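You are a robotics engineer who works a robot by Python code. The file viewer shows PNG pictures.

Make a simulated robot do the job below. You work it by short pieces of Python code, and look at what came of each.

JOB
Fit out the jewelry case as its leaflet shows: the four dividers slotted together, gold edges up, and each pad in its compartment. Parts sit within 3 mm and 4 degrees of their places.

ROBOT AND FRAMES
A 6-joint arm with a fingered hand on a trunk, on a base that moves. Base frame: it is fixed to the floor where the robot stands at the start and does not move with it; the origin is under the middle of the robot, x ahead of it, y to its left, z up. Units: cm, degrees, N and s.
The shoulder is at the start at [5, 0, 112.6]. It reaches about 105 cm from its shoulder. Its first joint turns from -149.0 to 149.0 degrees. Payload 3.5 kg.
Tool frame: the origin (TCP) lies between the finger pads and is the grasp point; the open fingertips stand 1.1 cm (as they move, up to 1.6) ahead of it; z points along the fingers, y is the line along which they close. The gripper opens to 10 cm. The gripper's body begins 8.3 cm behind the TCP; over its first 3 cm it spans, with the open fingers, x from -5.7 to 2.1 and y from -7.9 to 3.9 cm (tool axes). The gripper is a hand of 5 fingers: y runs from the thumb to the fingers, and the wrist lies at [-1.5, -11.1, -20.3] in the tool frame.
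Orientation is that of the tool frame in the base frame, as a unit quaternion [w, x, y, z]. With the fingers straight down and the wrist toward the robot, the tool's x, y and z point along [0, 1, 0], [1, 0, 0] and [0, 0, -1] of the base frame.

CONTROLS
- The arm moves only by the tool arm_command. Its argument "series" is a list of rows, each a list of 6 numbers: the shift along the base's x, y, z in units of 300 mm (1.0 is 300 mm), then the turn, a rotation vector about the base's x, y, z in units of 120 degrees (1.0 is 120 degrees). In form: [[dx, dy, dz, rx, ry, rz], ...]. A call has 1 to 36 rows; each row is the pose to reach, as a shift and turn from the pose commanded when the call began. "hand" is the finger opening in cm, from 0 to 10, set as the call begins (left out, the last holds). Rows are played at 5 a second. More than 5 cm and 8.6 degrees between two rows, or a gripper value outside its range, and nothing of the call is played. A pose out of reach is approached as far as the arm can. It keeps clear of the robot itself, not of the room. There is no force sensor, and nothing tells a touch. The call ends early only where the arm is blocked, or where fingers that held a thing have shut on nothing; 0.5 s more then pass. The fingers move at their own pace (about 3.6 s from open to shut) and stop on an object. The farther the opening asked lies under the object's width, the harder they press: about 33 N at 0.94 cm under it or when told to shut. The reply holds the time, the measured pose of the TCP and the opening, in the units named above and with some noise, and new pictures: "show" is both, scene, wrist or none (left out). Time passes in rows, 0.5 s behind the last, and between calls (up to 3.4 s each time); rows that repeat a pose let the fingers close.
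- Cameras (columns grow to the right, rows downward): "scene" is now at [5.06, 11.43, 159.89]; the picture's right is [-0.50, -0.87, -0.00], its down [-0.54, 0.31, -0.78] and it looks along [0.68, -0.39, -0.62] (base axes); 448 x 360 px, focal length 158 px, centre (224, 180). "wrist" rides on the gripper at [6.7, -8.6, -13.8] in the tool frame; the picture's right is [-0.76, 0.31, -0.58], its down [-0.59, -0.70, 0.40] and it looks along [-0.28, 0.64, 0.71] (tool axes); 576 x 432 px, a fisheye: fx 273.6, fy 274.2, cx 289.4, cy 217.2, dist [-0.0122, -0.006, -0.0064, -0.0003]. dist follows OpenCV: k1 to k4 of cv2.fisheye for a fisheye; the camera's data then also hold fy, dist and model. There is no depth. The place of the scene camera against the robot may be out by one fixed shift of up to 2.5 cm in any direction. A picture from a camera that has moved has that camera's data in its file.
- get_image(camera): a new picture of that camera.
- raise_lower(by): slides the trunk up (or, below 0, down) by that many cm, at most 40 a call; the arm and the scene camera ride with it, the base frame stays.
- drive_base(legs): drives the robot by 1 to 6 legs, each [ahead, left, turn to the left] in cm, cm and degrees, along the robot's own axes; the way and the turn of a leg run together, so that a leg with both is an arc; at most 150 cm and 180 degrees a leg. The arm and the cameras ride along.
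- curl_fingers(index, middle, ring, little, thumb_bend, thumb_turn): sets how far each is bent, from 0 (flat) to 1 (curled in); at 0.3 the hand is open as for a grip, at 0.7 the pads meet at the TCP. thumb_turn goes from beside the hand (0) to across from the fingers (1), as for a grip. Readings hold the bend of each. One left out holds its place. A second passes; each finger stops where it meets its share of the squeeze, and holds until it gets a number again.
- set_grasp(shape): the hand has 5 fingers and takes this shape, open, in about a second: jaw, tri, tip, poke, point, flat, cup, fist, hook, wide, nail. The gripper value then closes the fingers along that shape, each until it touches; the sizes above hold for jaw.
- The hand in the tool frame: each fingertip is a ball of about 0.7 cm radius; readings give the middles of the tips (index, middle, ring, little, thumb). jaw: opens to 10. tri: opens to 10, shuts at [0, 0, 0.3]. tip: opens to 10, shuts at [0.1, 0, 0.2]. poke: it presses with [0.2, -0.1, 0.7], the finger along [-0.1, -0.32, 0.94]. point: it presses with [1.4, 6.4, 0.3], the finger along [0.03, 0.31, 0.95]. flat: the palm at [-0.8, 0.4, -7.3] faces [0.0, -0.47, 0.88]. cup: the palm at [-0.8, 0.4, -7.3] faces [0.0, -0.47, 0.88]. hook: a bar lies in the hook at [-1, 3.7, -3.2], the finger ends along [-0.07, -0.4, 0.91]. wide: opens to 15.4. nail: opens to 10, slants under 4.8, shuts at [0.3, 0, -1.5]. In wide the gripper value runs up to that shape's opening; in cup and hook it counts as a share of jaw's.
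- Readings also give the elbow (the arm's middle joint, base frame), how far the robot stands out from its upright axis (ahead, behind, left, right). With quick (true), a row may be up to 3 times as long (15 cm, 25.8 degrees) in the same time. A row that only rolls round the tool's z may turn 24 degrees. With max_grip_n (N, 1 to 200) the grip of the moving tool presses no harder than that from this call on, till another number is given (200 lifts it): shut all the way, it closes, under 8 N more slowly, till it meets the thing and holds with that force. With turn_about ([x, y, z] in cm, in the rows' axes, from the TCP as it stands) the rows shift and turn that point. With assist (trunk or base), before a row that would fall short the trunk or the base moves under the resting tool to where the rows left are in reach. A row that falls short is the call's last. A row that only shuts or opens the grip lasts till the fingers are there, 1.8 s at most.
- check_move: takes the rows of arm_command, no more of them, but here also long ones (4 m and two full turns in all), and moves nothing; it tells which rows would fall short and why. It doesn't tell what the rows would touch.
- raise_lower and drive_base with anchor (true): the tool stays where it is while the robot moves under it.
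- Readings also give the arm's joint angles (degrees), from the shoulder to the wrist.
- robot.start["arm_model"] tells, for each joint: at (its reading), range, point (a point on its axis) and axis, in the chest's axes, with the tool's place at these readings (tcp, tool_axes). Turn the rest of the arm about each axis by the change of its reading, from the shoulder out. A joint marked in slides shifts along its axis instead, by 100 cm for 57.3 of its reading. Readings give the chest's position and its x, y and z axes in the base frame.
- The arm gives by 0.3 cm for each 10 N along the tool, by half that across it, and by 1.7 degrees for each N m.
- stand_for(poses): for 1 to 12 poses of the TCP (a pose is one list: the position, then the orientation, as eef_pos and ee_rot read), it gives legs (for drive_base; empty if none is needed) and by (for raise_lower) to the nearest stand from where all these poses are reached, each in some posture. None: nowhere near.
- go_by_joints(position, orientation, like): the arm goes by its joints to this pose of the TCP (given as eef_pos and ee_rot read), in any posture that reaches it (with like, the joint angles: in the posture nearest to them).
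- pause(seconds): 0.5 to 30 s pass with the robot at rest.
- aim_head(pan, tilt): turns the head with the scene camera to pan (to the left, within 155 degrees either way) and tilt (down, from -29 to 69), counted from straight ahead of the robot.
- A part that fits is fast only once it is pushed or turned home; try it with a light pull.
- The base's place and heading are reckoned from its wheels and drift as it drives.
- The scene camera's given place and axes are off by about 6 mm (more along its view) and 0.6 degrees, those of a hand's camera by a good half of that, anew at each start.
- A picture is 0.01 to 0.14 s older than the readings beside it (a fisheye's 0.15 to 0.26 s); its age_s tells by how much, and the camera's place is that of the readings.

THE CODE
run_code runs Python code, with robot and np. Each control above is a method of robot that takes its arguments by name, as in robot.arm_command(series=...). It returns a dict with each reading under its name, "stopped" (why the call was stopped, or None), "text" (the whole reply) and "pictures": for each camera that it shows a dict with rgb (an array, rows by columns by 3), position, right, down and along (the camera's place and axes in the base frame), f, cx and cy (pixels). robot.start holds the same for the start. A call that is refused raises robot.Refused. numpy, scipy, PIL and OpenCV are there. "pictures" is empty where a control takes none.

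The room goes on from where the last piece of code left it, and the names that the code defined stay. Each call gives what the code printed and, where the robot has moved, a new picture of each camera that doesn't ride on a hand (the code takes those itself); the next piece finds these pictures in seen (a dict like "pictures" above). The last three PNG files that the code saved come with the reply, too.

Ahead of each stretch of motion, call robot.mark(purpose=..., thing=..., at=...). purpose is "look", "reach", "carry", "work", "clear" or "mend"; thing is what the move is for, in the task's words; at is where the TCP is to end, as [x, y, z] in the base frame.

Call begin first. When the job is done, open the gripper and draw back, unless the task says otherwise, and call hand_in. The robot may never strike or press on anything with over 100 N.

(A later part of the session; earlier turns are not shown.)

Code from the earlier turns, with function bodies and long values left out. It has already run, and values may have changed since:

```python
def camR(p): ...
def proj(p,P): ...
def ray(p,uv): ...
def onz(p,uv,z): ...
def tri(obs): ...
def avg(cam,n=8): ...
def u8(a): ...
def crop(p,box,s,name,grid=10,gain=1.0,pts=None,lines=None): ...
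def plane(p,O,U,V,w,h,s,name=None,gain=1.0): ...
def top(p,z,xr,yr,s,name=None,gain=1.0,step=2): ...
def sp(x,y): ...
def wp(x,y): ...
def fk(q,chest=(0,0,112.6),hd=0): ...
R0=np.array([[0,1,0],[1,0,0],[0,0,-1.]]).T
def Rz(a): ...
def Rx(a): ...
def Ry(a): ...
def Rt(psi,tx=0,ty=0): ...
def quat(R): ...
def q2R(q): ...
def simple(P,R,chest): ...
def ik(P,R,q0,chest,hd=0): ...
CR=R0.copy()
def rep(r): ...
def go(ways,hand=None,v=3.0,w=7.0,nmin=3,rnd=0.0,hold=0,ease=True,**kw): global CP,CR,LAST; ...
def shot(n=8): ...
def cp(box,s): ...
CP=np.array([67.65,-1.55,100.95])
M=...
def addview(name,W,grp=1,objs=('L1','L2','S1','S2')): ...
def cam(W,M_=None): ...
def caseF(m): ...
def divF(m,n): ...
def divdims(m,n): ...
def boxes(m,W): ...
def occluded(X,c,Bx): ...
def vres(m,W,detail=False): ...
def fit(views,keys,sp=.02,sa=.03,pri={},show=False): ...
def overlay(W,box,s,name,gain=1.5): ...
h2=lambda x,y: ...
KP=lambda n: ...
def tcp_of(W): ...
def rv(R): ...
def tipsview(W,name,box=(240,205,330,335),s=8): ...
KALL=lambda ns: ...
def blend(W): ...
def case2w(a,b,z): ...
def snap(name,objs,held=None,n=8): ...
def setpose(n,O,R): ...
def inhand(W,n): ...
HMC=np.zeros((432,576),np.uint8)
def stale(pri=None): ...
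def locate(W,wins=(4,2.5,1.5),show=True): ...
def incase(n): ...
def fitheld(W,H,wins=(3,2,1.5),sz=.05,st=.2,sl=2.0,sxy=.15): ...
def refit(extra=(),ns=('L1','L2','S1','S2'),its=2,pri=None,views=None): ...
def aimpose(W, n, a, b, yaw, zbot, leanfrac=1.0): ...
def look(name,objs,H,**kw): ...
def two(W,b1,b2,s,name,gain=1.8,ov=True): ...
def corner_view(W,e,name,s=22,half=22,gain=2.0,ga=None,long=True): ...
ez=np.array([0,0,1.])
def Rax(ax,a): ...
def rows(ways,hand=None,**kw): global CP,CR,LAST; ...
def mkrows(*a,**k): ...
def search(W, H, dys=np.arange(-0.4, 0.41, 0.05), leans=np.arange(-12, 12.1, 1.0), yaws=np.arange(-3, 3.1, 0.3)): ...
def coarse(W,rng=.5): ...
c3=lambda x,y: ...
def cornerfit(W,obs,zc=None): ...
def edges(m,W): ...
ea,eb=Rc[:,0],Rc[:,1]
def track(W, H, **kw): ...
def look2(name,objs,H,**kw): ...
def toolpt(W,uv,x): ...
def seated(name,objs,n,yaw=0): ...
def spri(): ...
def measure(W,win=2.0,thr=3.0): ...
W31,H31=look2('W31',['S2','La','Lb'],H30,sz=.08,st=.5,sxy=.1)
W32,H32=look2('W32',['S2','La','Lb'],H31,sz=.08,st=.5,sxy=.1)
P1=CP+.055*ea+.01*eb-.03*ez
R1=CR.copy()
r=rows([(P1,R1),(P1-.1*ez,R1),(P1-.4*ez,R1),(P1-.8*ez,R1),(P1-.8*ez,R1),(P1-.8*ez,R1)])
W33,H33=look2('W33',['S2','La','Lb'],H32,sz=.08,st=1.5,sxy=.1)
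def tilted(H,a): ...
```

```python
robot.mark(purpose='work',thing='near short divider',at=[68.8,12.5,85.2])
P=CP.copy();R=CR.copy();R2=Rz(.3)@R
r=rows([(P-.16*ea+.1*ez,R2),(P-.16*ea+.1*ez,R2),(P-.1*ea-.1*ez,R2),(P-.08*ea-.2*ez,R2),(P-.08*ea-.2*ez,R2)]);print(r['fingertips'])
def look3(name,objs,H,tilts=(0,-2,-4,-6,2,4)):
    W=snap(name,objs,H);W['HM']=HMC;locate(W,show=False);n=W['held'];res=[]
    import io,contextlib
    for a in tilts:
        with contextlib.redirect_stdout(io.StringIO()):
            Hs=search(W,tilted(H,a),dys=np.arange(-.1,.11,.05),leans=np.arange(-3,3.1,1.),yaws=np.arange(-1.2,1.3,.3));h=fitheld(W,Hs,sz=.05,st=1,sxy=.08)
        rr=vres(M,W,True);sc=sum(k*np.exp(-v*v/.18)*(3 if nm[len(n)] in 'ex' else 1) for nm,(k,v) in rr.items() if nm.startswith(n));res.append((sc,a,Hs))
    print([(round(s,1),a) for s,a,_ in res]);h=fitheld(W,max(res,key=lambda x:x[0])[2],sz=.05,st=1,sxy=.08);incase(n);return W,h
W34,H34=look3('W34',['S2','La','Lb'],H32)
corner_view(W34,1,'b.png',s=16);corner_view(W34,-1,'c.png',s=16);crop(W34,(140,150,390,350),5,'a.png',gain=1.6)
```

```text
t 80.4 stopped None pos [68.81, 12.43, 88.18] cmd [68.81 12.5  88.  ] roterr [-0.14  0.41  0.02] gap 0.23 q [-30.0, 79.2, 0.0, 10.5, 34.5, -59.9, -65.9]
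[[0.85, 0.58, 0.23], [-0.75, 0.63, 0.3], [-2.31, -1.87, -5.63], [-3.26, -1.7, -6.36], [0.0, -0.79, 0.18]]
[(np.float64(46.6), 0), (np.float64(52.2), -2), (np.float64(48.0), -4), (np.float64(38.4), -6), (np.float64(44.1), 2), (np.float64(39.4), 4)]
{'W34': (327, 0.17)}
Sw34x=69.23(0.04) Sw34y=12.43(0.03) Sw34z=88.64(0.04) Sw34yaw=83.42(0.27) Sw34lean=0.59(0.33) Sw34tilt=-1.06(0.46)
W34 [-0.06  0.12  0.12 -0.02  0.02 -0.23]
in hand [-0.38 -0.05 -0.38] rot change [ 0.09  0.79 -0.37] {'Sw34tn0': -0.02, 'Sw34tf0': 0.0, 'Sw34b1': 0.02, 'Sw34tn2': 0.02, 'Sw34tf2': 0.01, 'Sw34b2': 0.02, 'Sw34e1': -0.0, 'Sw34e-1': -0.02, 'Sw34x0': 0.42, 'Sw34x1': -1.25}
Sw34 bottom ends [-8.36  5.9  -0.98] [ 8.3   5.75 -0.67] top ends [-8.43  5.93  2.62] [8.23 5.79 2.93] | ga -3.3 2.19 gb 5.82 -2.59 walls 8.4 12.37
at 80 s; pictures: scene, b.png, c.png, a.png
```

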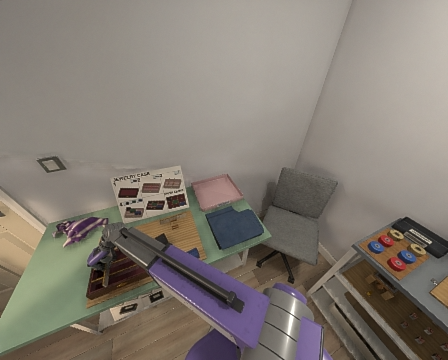

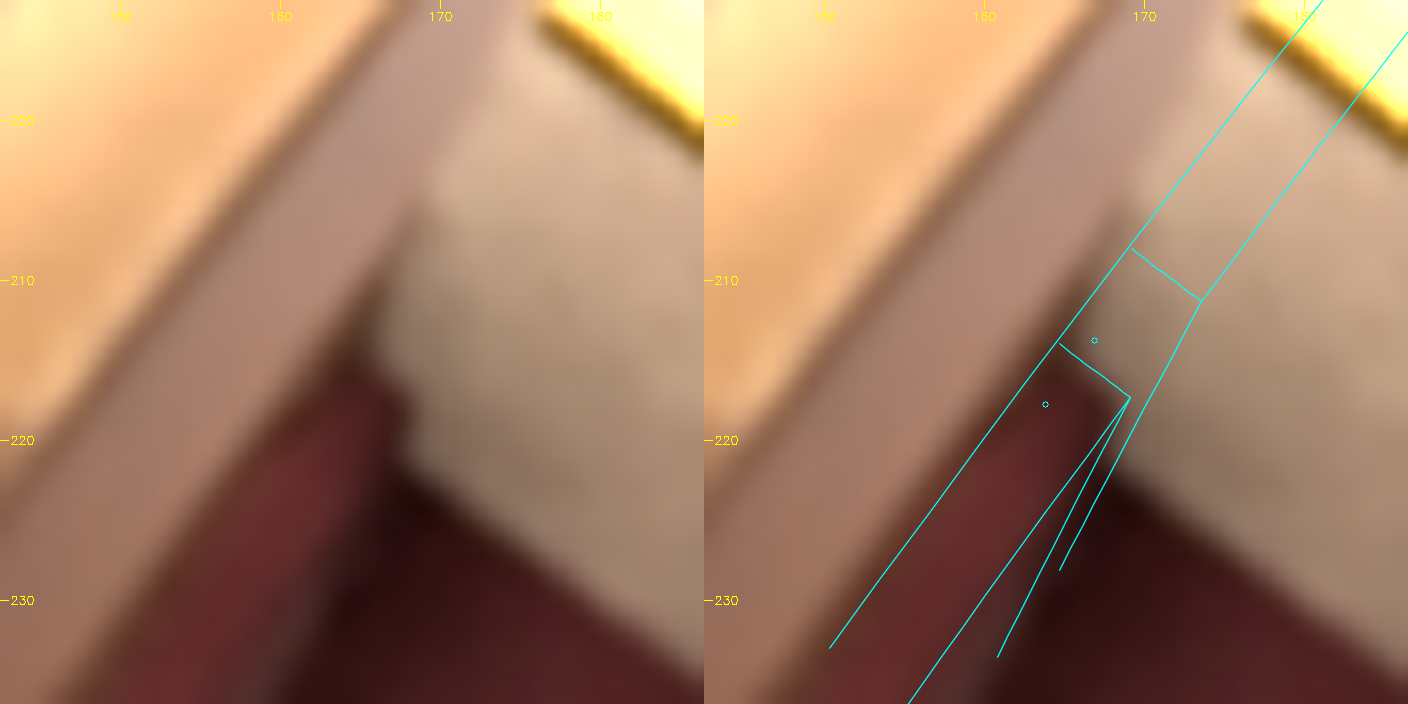

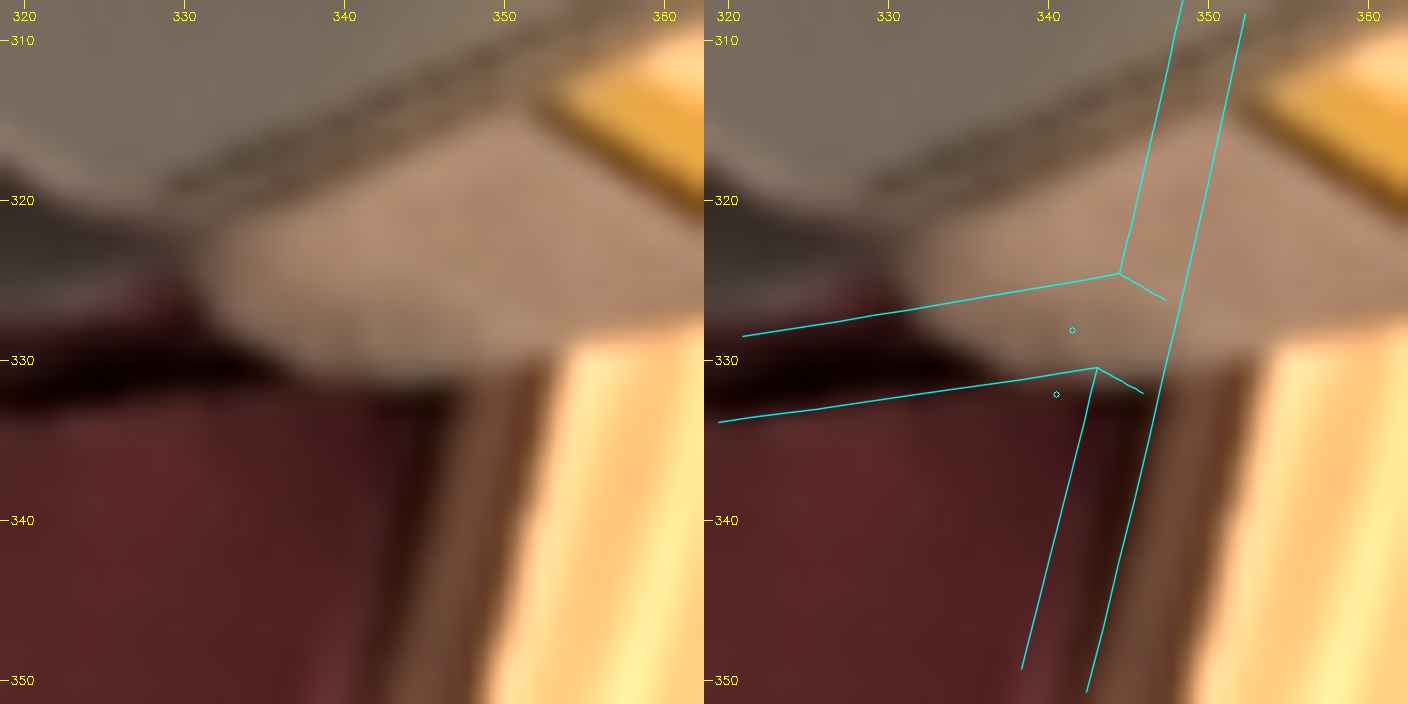

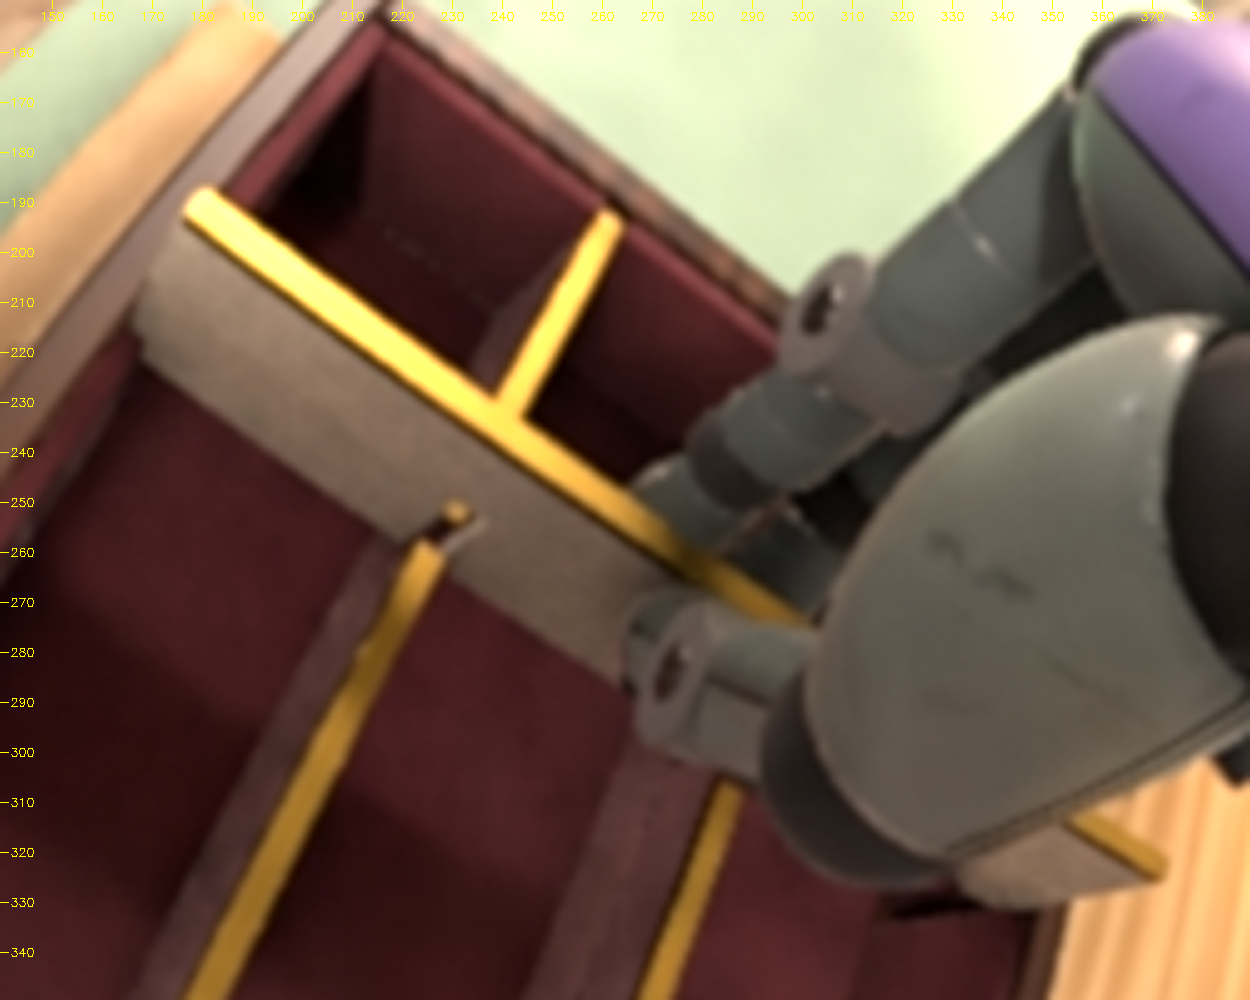

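```python
P=CP.copy();R2=Rax(eb,.6)@CR
r=go([(P+.05*ea-.6*ez,R2),(P+.07*ea-3.02*ez,R2)],v=.8,hold=2);print(r['fingertips'])
W35,H35=look('W35',['S2','La','Lb'],H34,sz=.1,st=.7,sl=2,sxy=.08)
crop(W35,(0,100,460,432),3,'a.png',gain=1.5,grid=20)
```

```text
t 82.3 stopped None pos [68.88, 12.39, 85.14] cmd [68.88 12.5  84.98] roterr [-0.21 -0.19  0.02] gap 0.26 q [-29.9, 76.7, 0.0, 10.8, 35.4, -57.9, -67.7]
[[0.85, 0.58, 0.23], [-0.75, 0.63, 0.3], [-2.31, -1.87, -5.63], [-3.26, -1.7, -6.36], [0.0, -0.79, 0.18]]
{'W35': (332, 0.18)}
Sw35x=69.24(0.08) Sw35y=12.31(0.05) Sw35z=85.55(0.08) Sw35yaw=83.13(0.45) Sw35lean=0.01(0.39) Sw35tilt=-0.96(0.67)
W35 [-0.02  0.09  0.07 -0.01  0.14 -0.2 ]
in hand [-0.38 -0.03 -0.4 ] rot change [-0.59  0.02  0.23] {'Sw35tn0': -0.07, 'Sw35tf0': 0.06, 'Sw35b1': -0.11, 'Sw35tn2': 0.0, 'Sw35tf2': -0.02, 'Sw35b2': 0.0}
Sw35 bottom ends [-8.35  5.86 -4.05] [ 8.31  5.63 -3.77] top ends [-8.41  5.87 -0.45] [ 8.25  5.63 -0.17] | ga -3.3 2.19 gb 5.82 -2.59 walls 8.4 12.37
tcp [68.86 12.39 85.16] tips [[0.85, 0.58, 0.23], [-0.75, 0.63, 0.3], [0.0, -0.79, 0.18]]
at 82 s; pictures: scene, a.png
```

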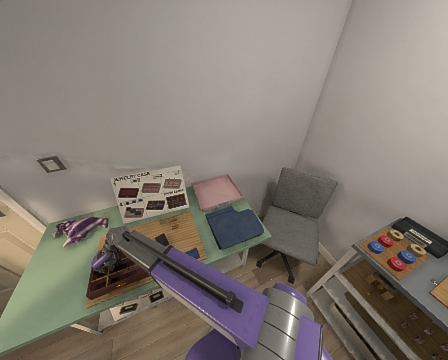

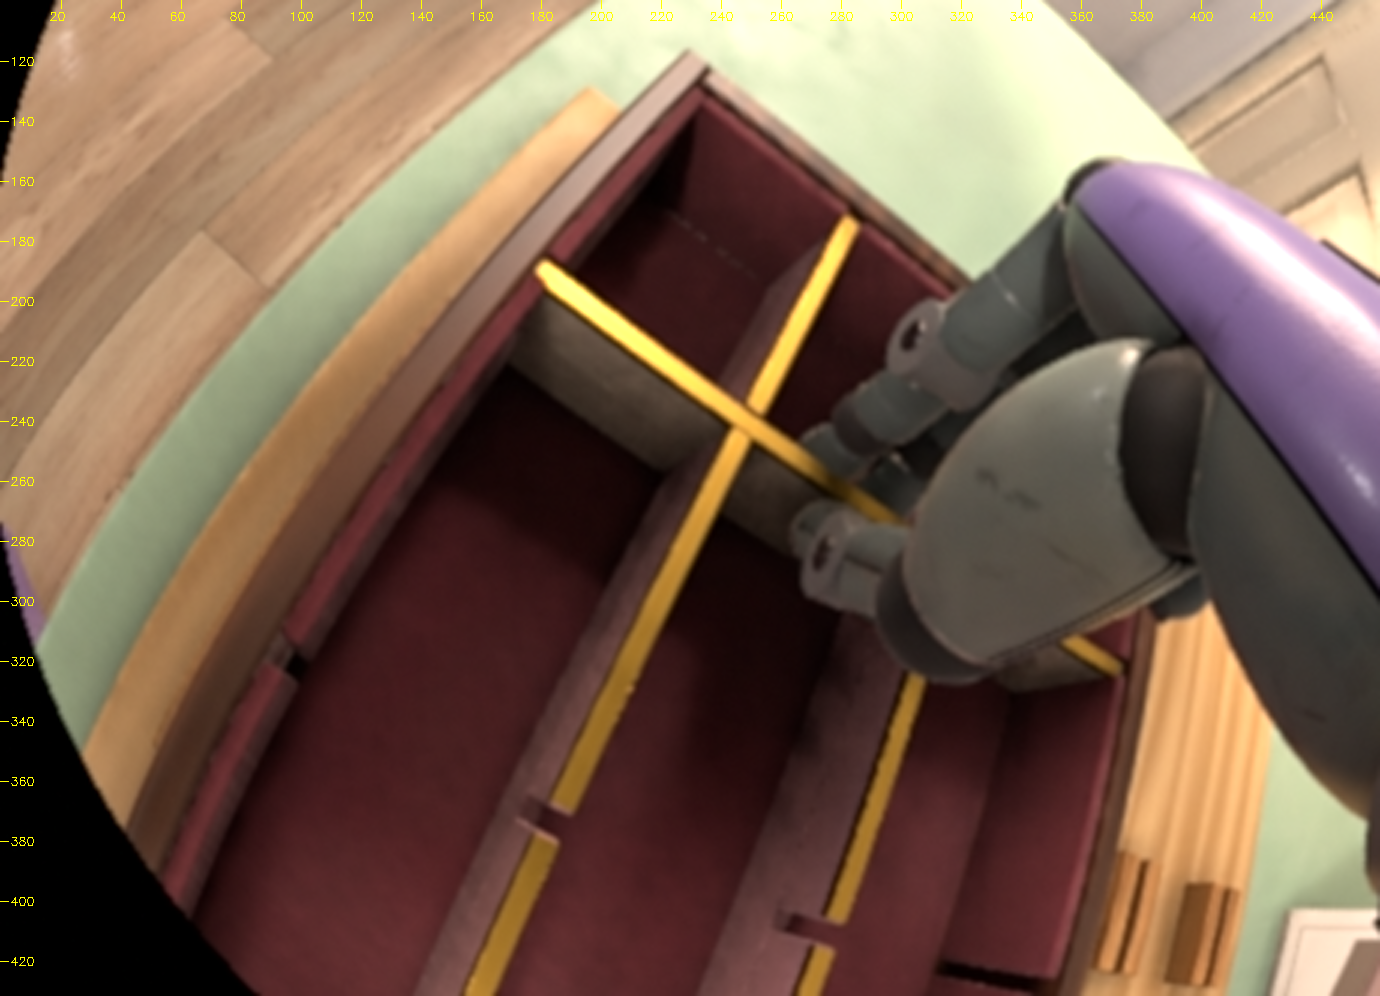

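```python
robot.mark(purpose='clear',thing='near short divider',at=[68.9,12.4,90])
r=go([(CP,CR)],hand=2.0,nmin=2)
setpose('Sa',case2w(0,M['gb1'],M['Laz']),Rz(M['cyaw']+90))
W36=snap('W36',['S2','La','Lb','Sa']);locate(W36);print({k:v[1] for k,v in vres(M,W36,True).items() if k[:2]=='Sa'})
O,R=divF(M,'S2');tg=O+.45*R[:,1]-.3*ez
robot.mark(purpose='reach',thing='far short divider',at=[float(x) for x in tg])
Rg=Rt(M['S2yaw']-180-.21);P=CP.copy();Pg=tg-[.06,.02,.17]
ways=[(P+4.3*ez,CR),(P*.5+Pg*.5+5.8*ez,Rt(38)),(Pg+4.5*ez,Rg),(Pg,Rg)]
r=go(ways,v=2.8,w=8,rnd=.9,hold=3)
W37=snap('W37',['S2','La','Lb','Sa']);locate(W37)
for win in (2,1.5):
    measure(W37,win);fit(['W37','W28','W27','W1'],KP('S2')[:5],pri=stale(spri()),sp=.1,sa=.15,show=win==1.5)
H=inhand(W37,'S2');print(H)
overlay(W37,(0,100,460,432),3,'a.png')
```

```text
t 84.3 stopped None pos [68.89, 12.38, 85.11] cmd [68.88 12.5  84.98] roterr [-0.21 -0.19  0.02] gap 2.16 q [-29.9, 76.7, 0.0, 10.8, 35.4, -57.9, -67.7]
{'W36': (315, 0.23)}

W36 [-0.    0.15  0.08 -0.08  0.16 -0.2 ]
{'Sab1': -0.14, 'Satn2': 0.07, 'Satf2': 0.11, 'Sab2': -0.05}
t 89.0 stopped None pos [85.67, -23.0, 84.4] cmd [ 85.57 -23.    84.28] roterr [ 0.24 -0.09  0.41] gap 2.16 q [-7.5, 75.5, 0.0, 9.2, -12.8, -39.8, 21.1]
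{'W37': (156, 0.13)}

W37 [ 0.02  0.16  0.05 -0.02  0.02  0.07]
{'W37': (156, 0.14), 'W28': (190, 0.21), 'W27': (199, 0.11), 'W1': (348, 0.19)}
S2x=85.68(0.03) S2y=-22.54(0.02) S2z=84.75(0.02) S2yaw=173.71(0.24) S2lean=0.59(0.40)
W37 [ 0.02  0.14  0.04 -0.    0.01  0.09]
W28 [-0.02  0.11  0.03 -0.06 -0.26  0.  ]
W27 [-0.02 -0.02 -0.01  0.11  0.04  0.01]
W1 [-0.02 -0.02  0.05  0.09 -0.08 -0.05]
('S', array([ 0.37, -0.09, -0.32]), array([[ 0.01, -1.  ,  0.  ],
       [-1.  , -0.01, -0.01],
       [ 0.01, -0.  , -1.  ]]))
at 89 s; pictures: scene, a.png
```

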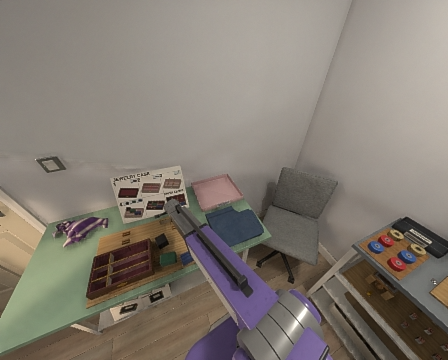

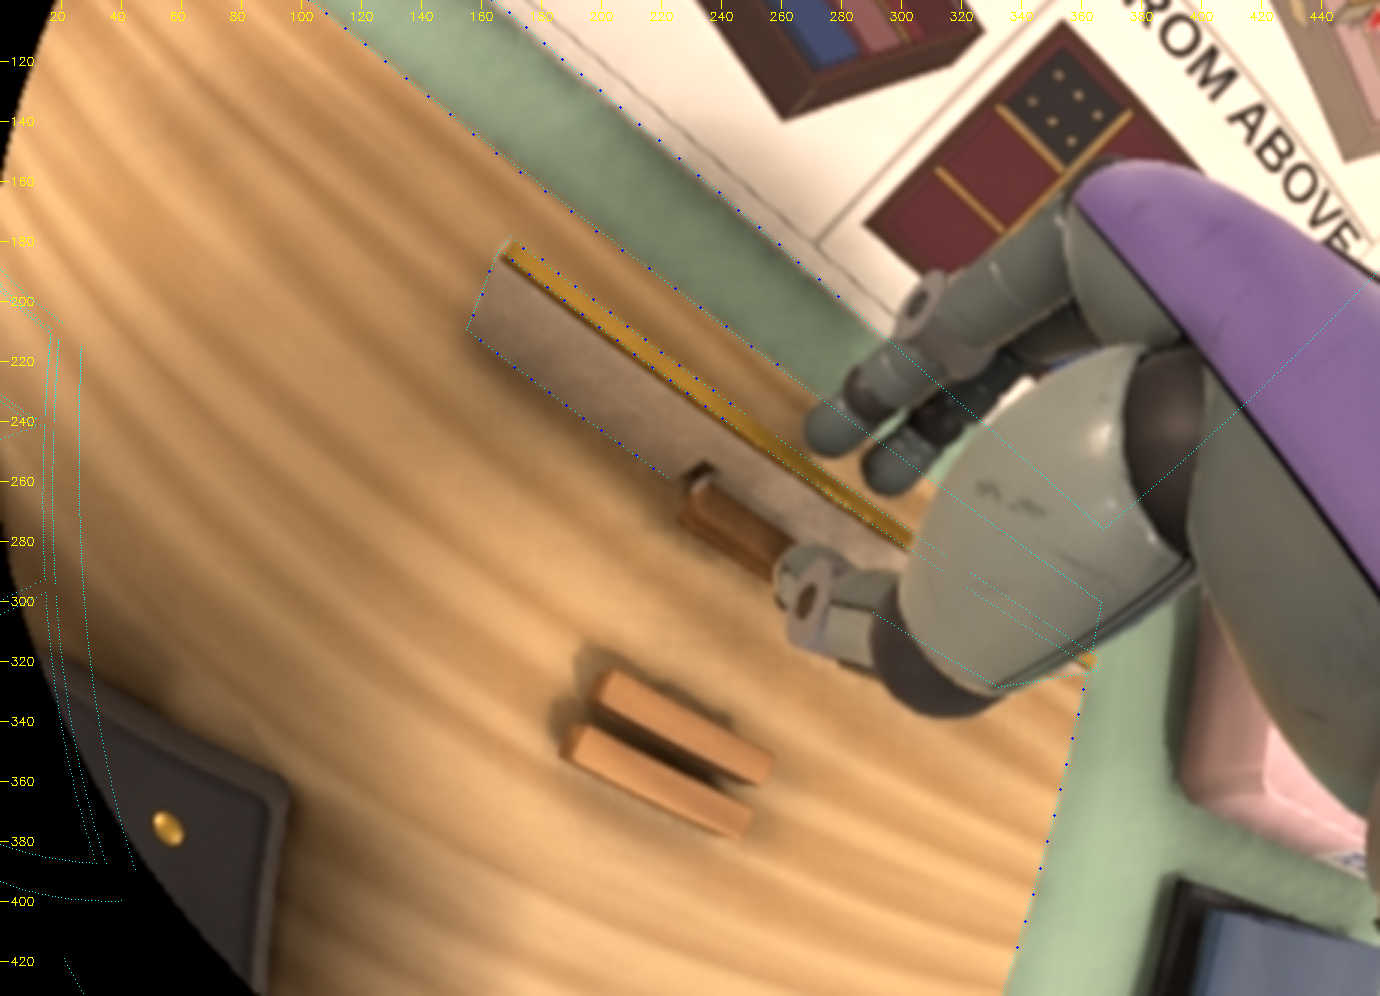

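```python
r=go([(CP,CR)],hand=0,nmin=4,max_grip_n=10);print(r['fingertips'])
W38,H38=look2('W38',['La','Lb','Sa'],H,sz=.05,st=.3,sxy=.1)
assert abs(H38[1][1])<.3 and r['finger_gap']<.6
Pt,Rtg=aimpose(W38,'Sw38',0,M['gb2'],90,.6);print(Pt,rv(Rtg@R0.T))
robot.mark(purpose='carry',thing='far short divider',at=[float(Pt[0]),float(Pt[1]),85.2])
P=CP.copy();up=np.array([P[0],P[1],Pt[2]+1.3])
ways=[(up,CR),(up*.12+Pt*.88+.9*ez,Rz(8)@Rtg),(Pt,Rtg)]
c=robot.check_move(series=mkrows(ways,v=2.6,w=7.5,rnd=.8))['text'];print(c);assert c.startswith('every')
r=go(ways,v=2.6,w=7.5,rnd=.8,hold=3);print(r['fingertips'])
W39,H39=look2('W39',['La','Lb','Sa'],H38,sz=.08,st=.5,sxy=.1)
overlay(W39,(0,60,460,432),3,'a.png')
```

```text
t 91.5 stopped None pos [85.67, -22.99, 84.39] cmd [ 85.57 -23.    84.28] roterr [ 0.24 -0.09  0.41] gap 0.08 q [-7.5, 75.5, 0.0, 9.2, -12.8, -39.8, 21.1]
[[0.78, 0.5, 0.16], [-0.99, 0.48, 0.42], [-2.25, -2.03, -5.25], [-3.08, -1.78, -6.07], [0.01, -0.91, 0.25]]
search [ 4.12  0.    1.4  -0.  ]
{'W38': (165, 0.13)}
Sw38x=85.71(0.03) Sw38y=-22.57(0.05) Sw38z=84.77(0.04) Sw38yaw=172.36(0.21) Sw38lean=0.44(0.48) Sw38tilt=0.10(0.27)
W38 [ 0.07  0.14  0.03 -0.03  0.03  0.09]
in hand [ 0.33 -0.11 -0.35] rot change [ 0.14 -0.07 -0.03] {'Sw38tn0': -0.06, 'Sw38tf0': 0.14, 'Sw38b0': -0.04, 'Sw38tn2': -0.04, 'Sw38tf2': 0.45, 'Sw38e1': -0.02, 'Sw38e-1': -0.41, 'Sw38x1': 0.17}
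Sw38 bottom ends [ 19.78 -35.54  -4.68] [ 20.23 -18.88  -4.71] top ends [ 19.75 -35.53  -1.08] [ 20.21 -18.88  -1.11] | ga -3.3 2.19 gb 5.82 -2.59 walls 8.4 12.37
[67.9   3.84 89.57] [  0.45   0.24 -94.84]
every row is in reach
fingertips at the last pose, as now bent (base frame): [[68.7, 3.1, 89.5], [67.0, 3.3, 89.3], [65.8, 5.9, 94.9], [65.0, 5.8, 95.8], [68.0, 4.7, 89.5]]
t 95.6 stopped None pos [67.63, 3.86, 89.71] cmd [67.9   3.84 89.57] roterr [ 0.02 -0.1  -0.09] gap 0.0 q [-40.4, 81.6, 0.0, 13.9, -26.0, -107.4, 133.5]
[[0.77, 0.6, 0.25], [-0.99, 0.48, 0.42], [-2.22, -1.9, -5.53], [-3.15, -1.72, -6.23], [-0.1, -0.91, 0.32]]
search [ 8.2   0.   -0.7  -0.05]
{'W39': (457, 0.21)}
Sw39x=68.20(0.02) Sw39y=4.12(0.03) Sw39z=90.10(0.04) Sw39yaw=83.56(0.21) Sw39lean=0.54(0.28) Sw39tilt=0.22(0.35)
W39 [ 0.26  0.04 -0.02 -0.1   0.03 -0.24]
in hand [ 0.28 -0.18 -0.34] rot change [-0.62 -0.11  0.28] {'Sw39tn0': -0.03, 'Sw39tf0': 0.03, 'Sw39b0': -0.0, 'Sw39b1': 0.01, 'Sw39tn2': 0.36, 'Sw39tf2': 0.01, 'Sw39e1': 0.05, 'Sw39e-1': -0.03, 'Sw39x0': 0.04, 'Sw39x1': -0.24}
Sw39 bottom ends [-8.59 -2.49  0.66] [ 8.07 -2.6   0.6 ] top ends [-8.58 -2.46  4.26] [ 8.08 -2.57  4.2 ] | ga -3.3 2.19 gb 5.82 -2.59 walls 8.4 12.37
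at 96 s; pictures: scene, a.png
```

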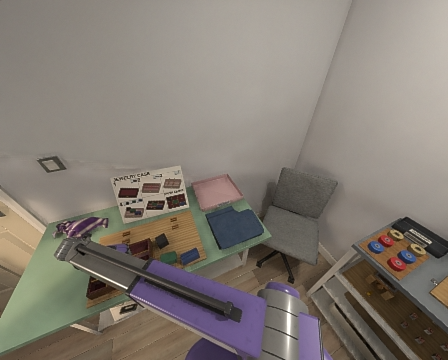

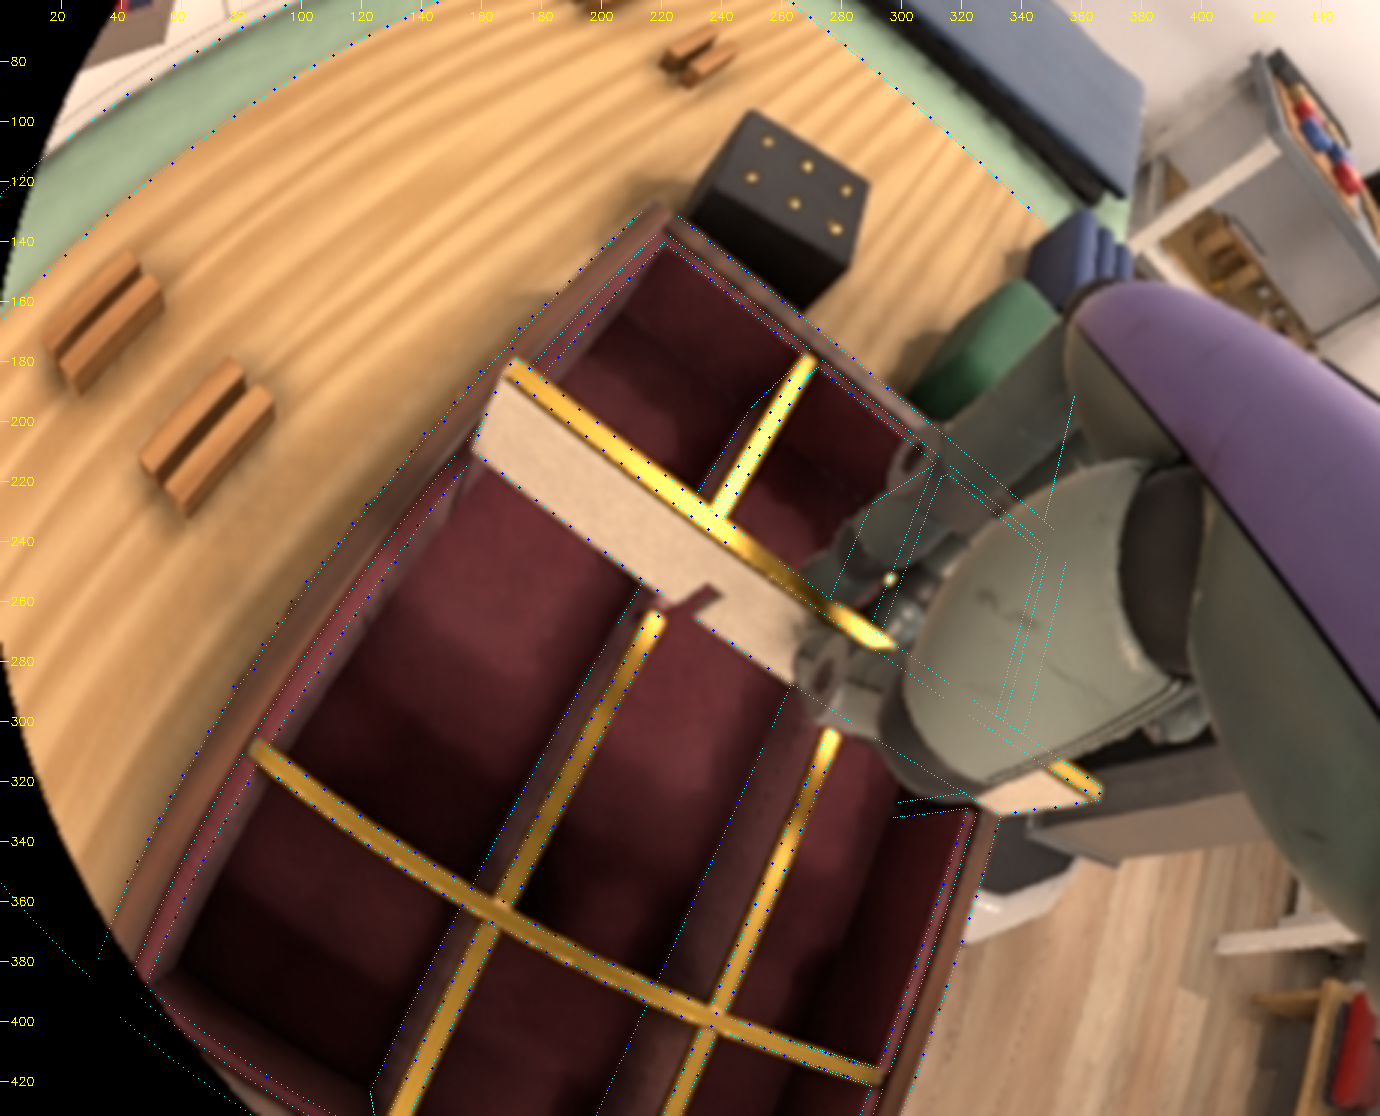

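```python
P1,R1=aimpose(W39,'Sw39',0.03,M['gb2'],90,.15,leanfrac=.0);print(P1-CP,rv(R1@CR.T))
r=go([(P1,R1)],nmin=2,hold=3);print(r['fingertips'])
W40,H40=look2('W40',['La','Lb','Sa'],H39,sz=.08,st=.5,sxy=.1)
corner_view(W40,1,'b.png',s=16,gain=1.6);corner_view(W40,-1,'c.png',s=16,gain=1.6)
P1,R1=aimpose(W40,'Sw40',0.03,M['gb2'],90,.1,leanfrac=.0);print(P1-CP,rv(R1@CR.T))
print({k:v for k,v in vres(M,W40,True).items() if k[:2]!='Sw'})
```

```text
[ 0.27 -0.08 -0.48] [-0.02 -0.22  0.38]
t 96.9 stopped None pos [68.27, 3.63, 89.21] cmd [68.17  3.77 89.09] roterr [-0.06  0.35  0.22] gap 0.0 q [-40.2, 81.2, 0.0, 14.0, -26.2, -106.8, 133.0]
[[0.77, 0.6, 0.25], [-0.92, 0.55, 0.41], [-2.22, -1.9, -5.53], [-3.15, -1.72, -6.23], [-0.1, -0.91, 0.32]]
search [ 8.4  0.  -1.9 -0. ]
{'W40': (459, 0.2)}
Sw40x=68.58(0.03) Sw40y=3.92(0.03) Sw40z=89.57(0.05) Sw40yaw=86.35(0.22) Sw40lean=0.73(0.29) Sw40tilt=-0.16(0.38)
W40 [ 0.08  0.08  0.12 -0.02  0.09 -0.25]
in hand [ 0.3  -0.14 -0.28] rot change [-0.15  0.56 -0.33] {'Sw40tn0': -0.06, 'Sw40tf0': 0.06, 'Sw40b0': -0.0, 'Sw40b1': -0.08, 'Sw40tn2': 0.03, 'Sw40tf2': -0.39, 'Sw40e1': -0.2, 'Sw40e-1': 0.08, 'Sw40x0': 0.45, 'Sw40x1': -0.77}
Sw40 bottom ends [-8.16 -3.07  0.09] [ 8.49 -2.36  0.13] top ends [-8.18 -3.02  3.68] [ 8.47 -2.32  3.73] | ga -3.3 2.19 gb 5.82 -2.59 walls 8.4 12.37
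[-0.11  0.15 -0.01] [ 0.01  0.16 -2.42]
{'rimA1': (40, -0.44), 'linA10': (9, 0.28), 'linA11': (16, -0.09), 'linA12': (9, 0.02), 'linB12': (1, 1.11), 'rimA-1': (13, -0.04), 'rimB-1': (11, 0.03), 'linA-11': (12, -0.03), 'linB-11': (2, 0.1), 'linB-12': (8, 0.1), 'grA-11': (1, -0.07), 'grA-12': (3, 0.52), 'grA-13': (3, 0.62), 'grA-14': (3, -0.25), 'grB-14': (1, -0.3), 'bdBack': (39, 0.19), 'bdRight': (22, -0.23), 'leaf0': (30, 0.06), 'leaf1': (1, -0.54), 'Latn0': (8, -0.04), 'Latf0': (8, -0.17), 'Lab0': (5, -0.06), 'Latn1': (14, 0.15), 'Latf1': (14, 0.05), 'Lab1': (12, 0.18), 'Latn2': (8, 0.14), 'Latf2': (7, 0.21), 'Lab2': (8, 0.33), 'Lbtn1': (12, -0.06), 'Lbtf1': (12, -0.2), 'Lbb1': (11, -0.01), 'Lbtn2': (2, -0.11), 'Lbtf2': (2, -0.05), 'Lbb2': (3, -0.07), 'Satn0': (12, 0.53), 'Satf0': (12, -0.34), 'Satn1': (9, 0.49), 'Satf1': (9, -0.52), 'Satn2': (5, 0.24), 'Satf2': (6, -0.41), 'Lax3': (1, 0.6), 'Lax4': (1, -0.49), 'Lax5': (1, -0.72), 'Lbx4': (1, -0.09), 'Lbx5': (1, -1.49)}
at 97 s; pictures: scene, b.png, c.png
```

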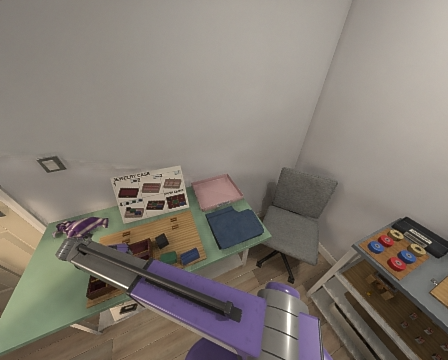

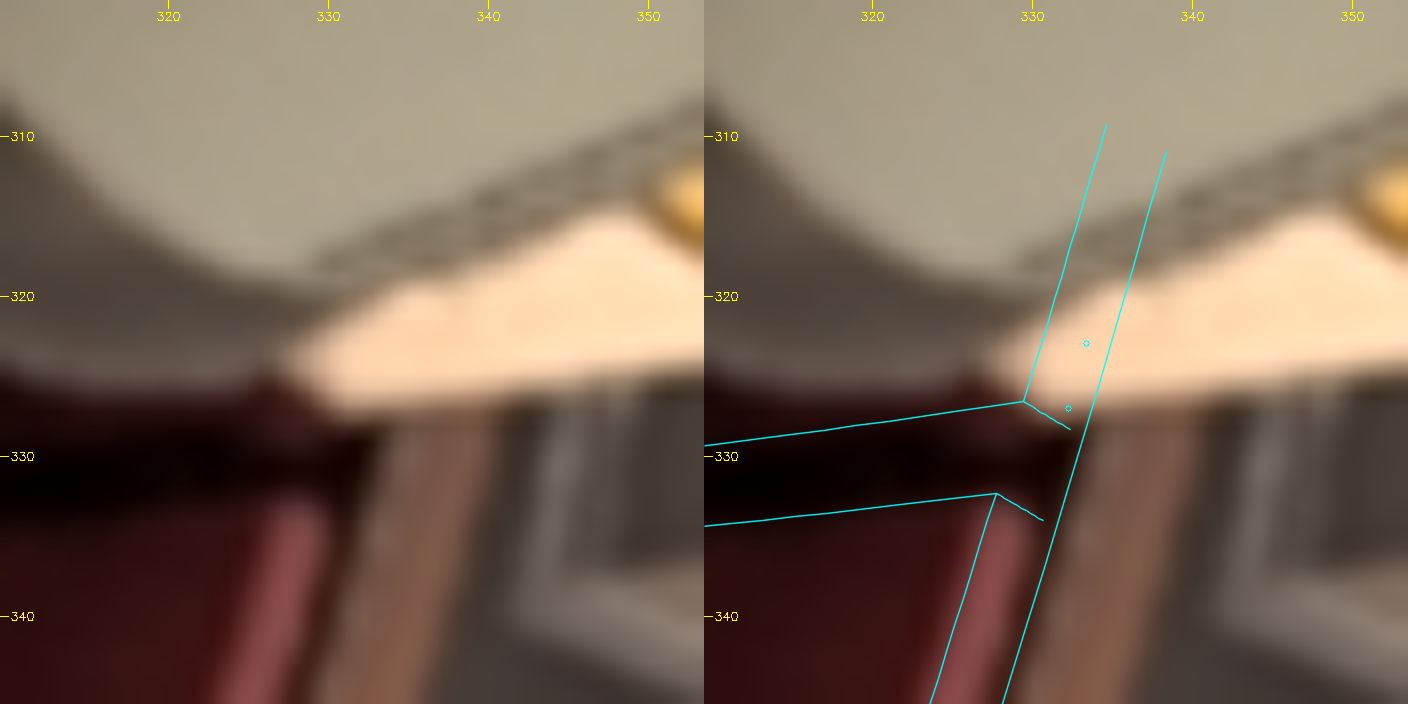

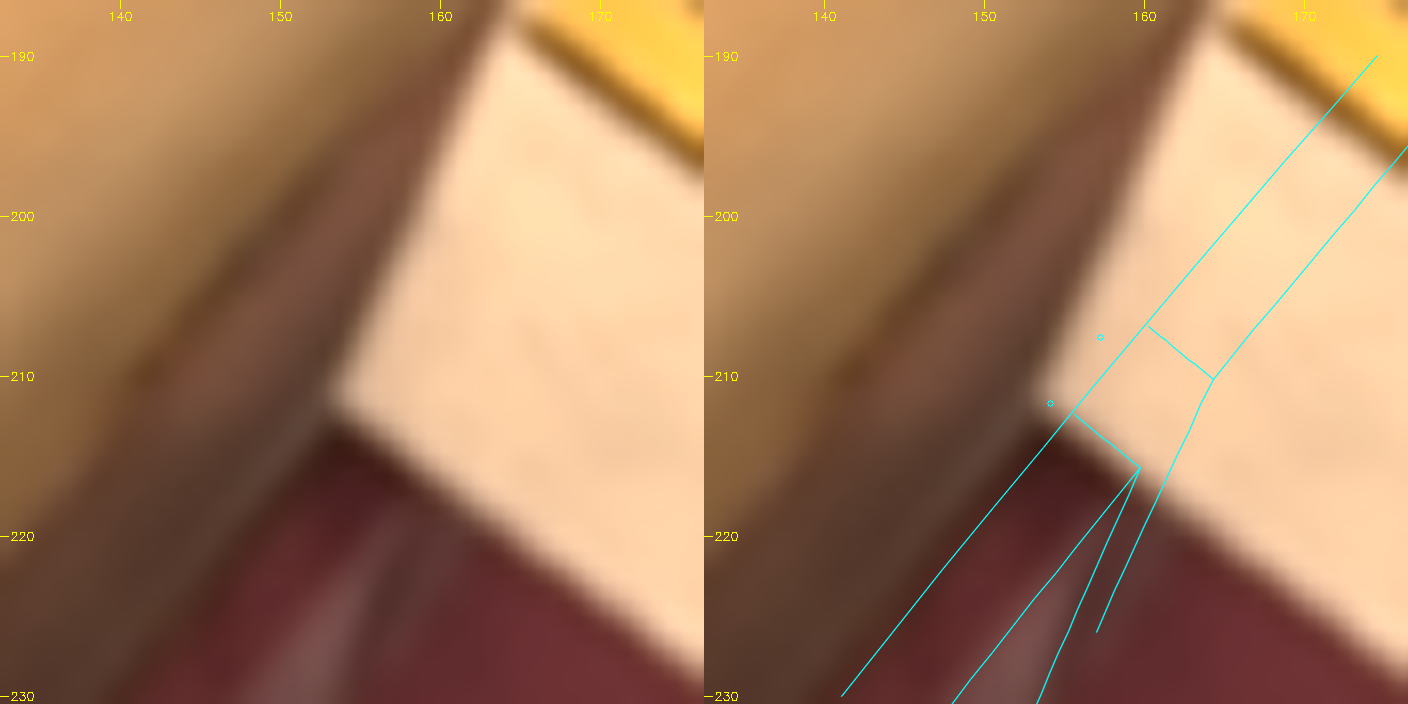

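```python
r=go([(P1+.03*ez,R1)],nmin=2,hold=3);print(r['fingertips'])
W41,H41=look2('W41',['La','Lb','Sa'],H40,sz=.08,st=.5,sxy=.1)
corner_view(W41,1,'b.png',s=16,gain=1.6);corner_view(W41,-1,'c.png',s=16,gain=1.6)
P1,R1=aimpose(W41,'Sw41',0.02,M['gb2'],90,.1,leanfrac=.0);print(P1-CP,rv(R1@CR.T))
```

```text
t 98.2 stopped None pos [68.08, 3.81, 89.31] cmd [68.06  3.91 89.11] roterr [-0.19 -0.03  0.35] gap 0.0 q [-40.1, 81.3, 0.0, 14.2, -25.5, -107.9, 135.0]
[[0.77, 0.6, 0.25], [-0.92, 0.55, 0.41], [-2.22, -1.9, -5.53], [-3.15, -1.72, -6.23], [-0.1, -0.91, 0.32]]
search [ 8.6  1.  -0.1 -0. ]
{'W41': (467, 0.22)}
Sw41x=68.46(0.02) Sw41y=4.02(0.03) Sw41z=89.60(0.05) Sw41yaw=84.14(0.21) Sw41lean=0.89(0.29) Sw41tilt=-0.59(0.36)
W41 [ 0.18  0.07  0.03  0.02  0.08 -0.31]
in hand [ 0.29 -0.13 -0.25] rot change [-0.95  0.28  0.01] {'Sw41tn0': -0.07, 'Sw41tf0': 0.05, 'Sw41b0': -0.0, 'Sw41b1': -0.0, 'Sw41tn2': 0.22, 'Sw41e1': -0.0, 'Sw41e-1': 0.01, 'Sw41x0': 0.24, 'Sw41x1': -0.13}
Sw41 bottom ends [-8.28 -2.67  0.05] [ 8.38 -2.61  0.22] top ends [-8.31 -2.61  3.65] [ 8.35 -2.55  3.82] | ga -3.3 2.19 gb 5.82 -2.59 walls 8.4 12.37
[ 0.01  0.04 -0.03] [ 0.06  0.58 -0.21]
at 98 s; pictures: scene, b.png, c.png
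```

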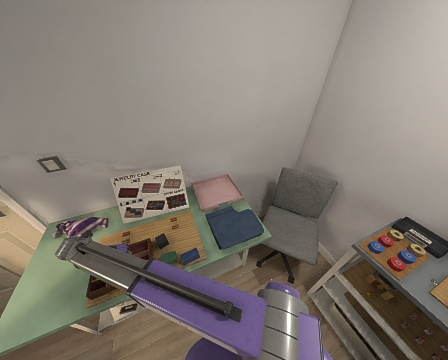

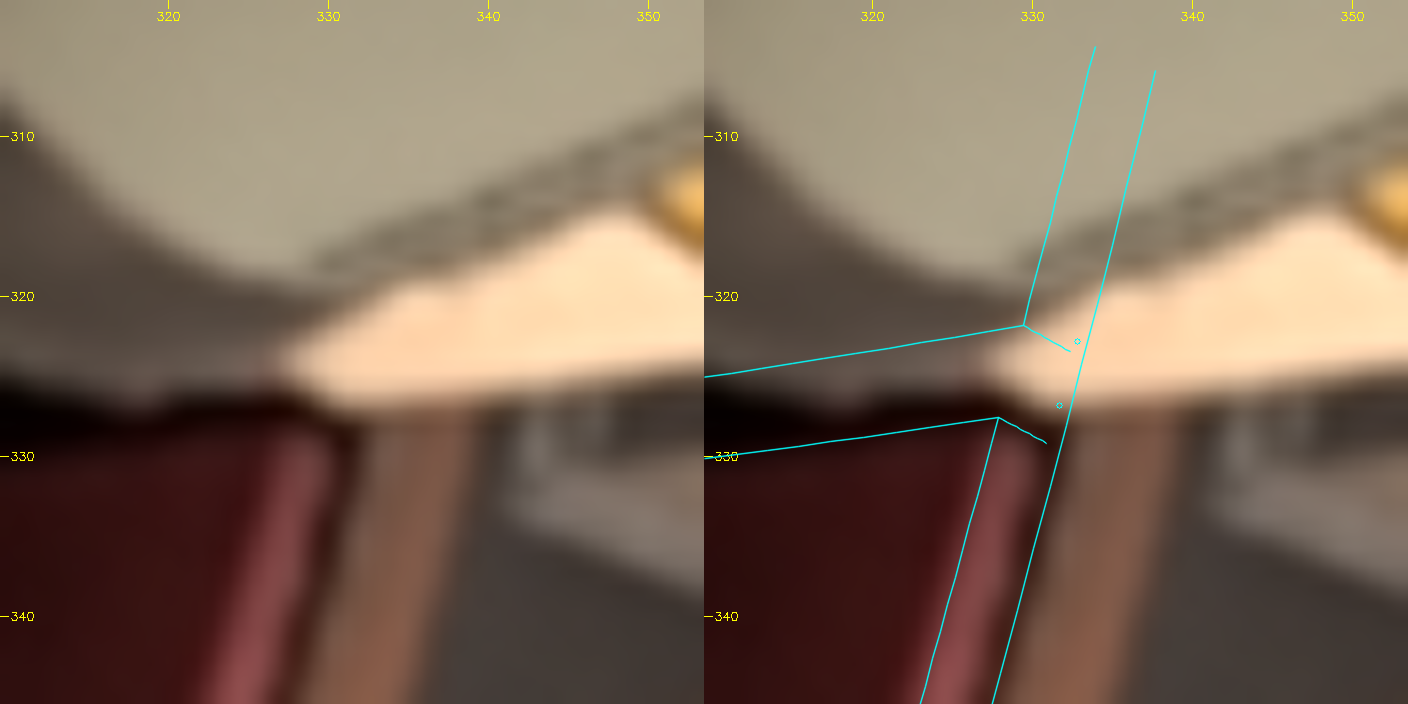

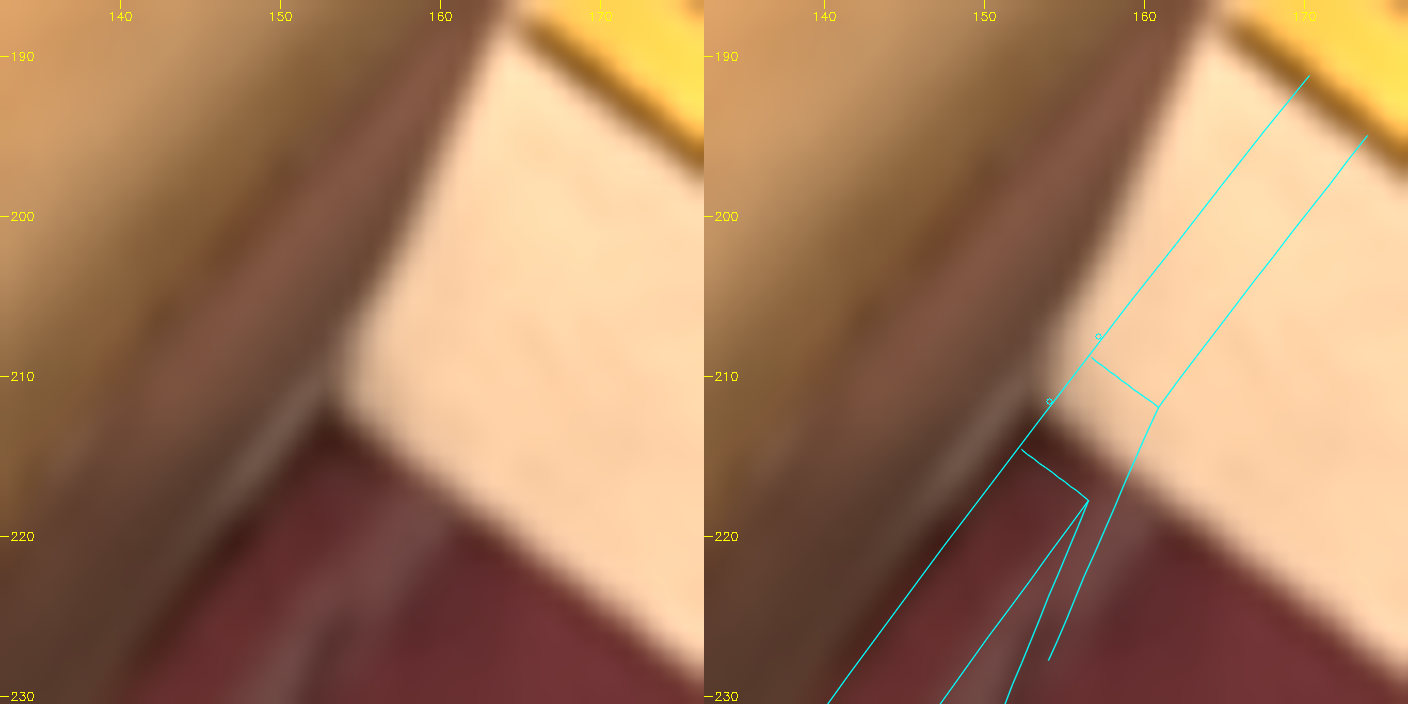

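```python
P1=CP-.02*ea+.035*eb-.02*ez;R1=Rz(-.15)@CR
r=rows([(P1,R1),(P1-.12*ez,R1),(P1-.4*ez,R1),(P1-.75*ez,R1),(P1-.75*ez,R1),(P1-.75*ez,R1)]);print(r['fingertips'])
W42,H42=look3('W42',['La','Lb','Sa'],H41)
corner_view(W42,1,'b.png',s=16,gain=1.6);corner_view(W42,-1,'c.png',s=16,gain=1.6);crop(W42,(140,150,390,350),5,'a.png',gain=1.4)
```

```text
t 99.5 stopped None pos [68.05, 3.9, 88.48] cmd [68.05  3.95 88.34] roterr [-0.19 -0.03  0.5 ] gap 0.0 q [-40.2, 80.6, 0.0, 14.3, -25.4, -107.4, 135.3]
[[0.77, 0.6, 0.25], [-0.92, 0.55, 0.41], [-2.22, -1.9, -5.53], [-3.15, -1.72, -6.23], [-0.1, -0.91, 0.32]]
[(np.float64(55.5), 0), (np.float64(54.3), -2), (np.float64(47.7), -4), (np.float64(36.3), -6), (np.float64(59.5), 2), (np.float64(46.9), 4)]
{'W42': (472, 0.22)}
Sw42x=68.46(0.02) Sw42y=4.12(0.03) Sw42z=88.79(0.04) Sw42yaw=84.15(0.23) Sw42lean=1.11(0.30) Sw42tilt=-1.13(0.43)
W42 [ 0.21  0.03 -0.04  0.02  0.14 -0.25]
in hand [ 0.25 -0.17 -0.29] rot change [-0.25 -1.43  0.92] {'Sw42tn0': -0.0, 'Sw42tf0': 0.02, 'Sw42b0': -0.0, 'Sw42b1': 0.06, 'Sw42tn2': 0.6, 'Sw42e1': 0.1, 'Sw42e-1': -0.13, 'Sw42x0': 0.12, 'Sw42x1': 0.09}
Sw42 bottom ends [-8.25 -2.58 -0.84] [ 8.41 -2.52 -0.51] top ends [-8.32 -2.51  2.76] [ 8.34 -2.45  3.09] | ga -3.3 2.19 gb 5.82 -2.59 walls 8.4 12.37
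at 100 s; pictures: scene, b.png, c.png, a.png
```

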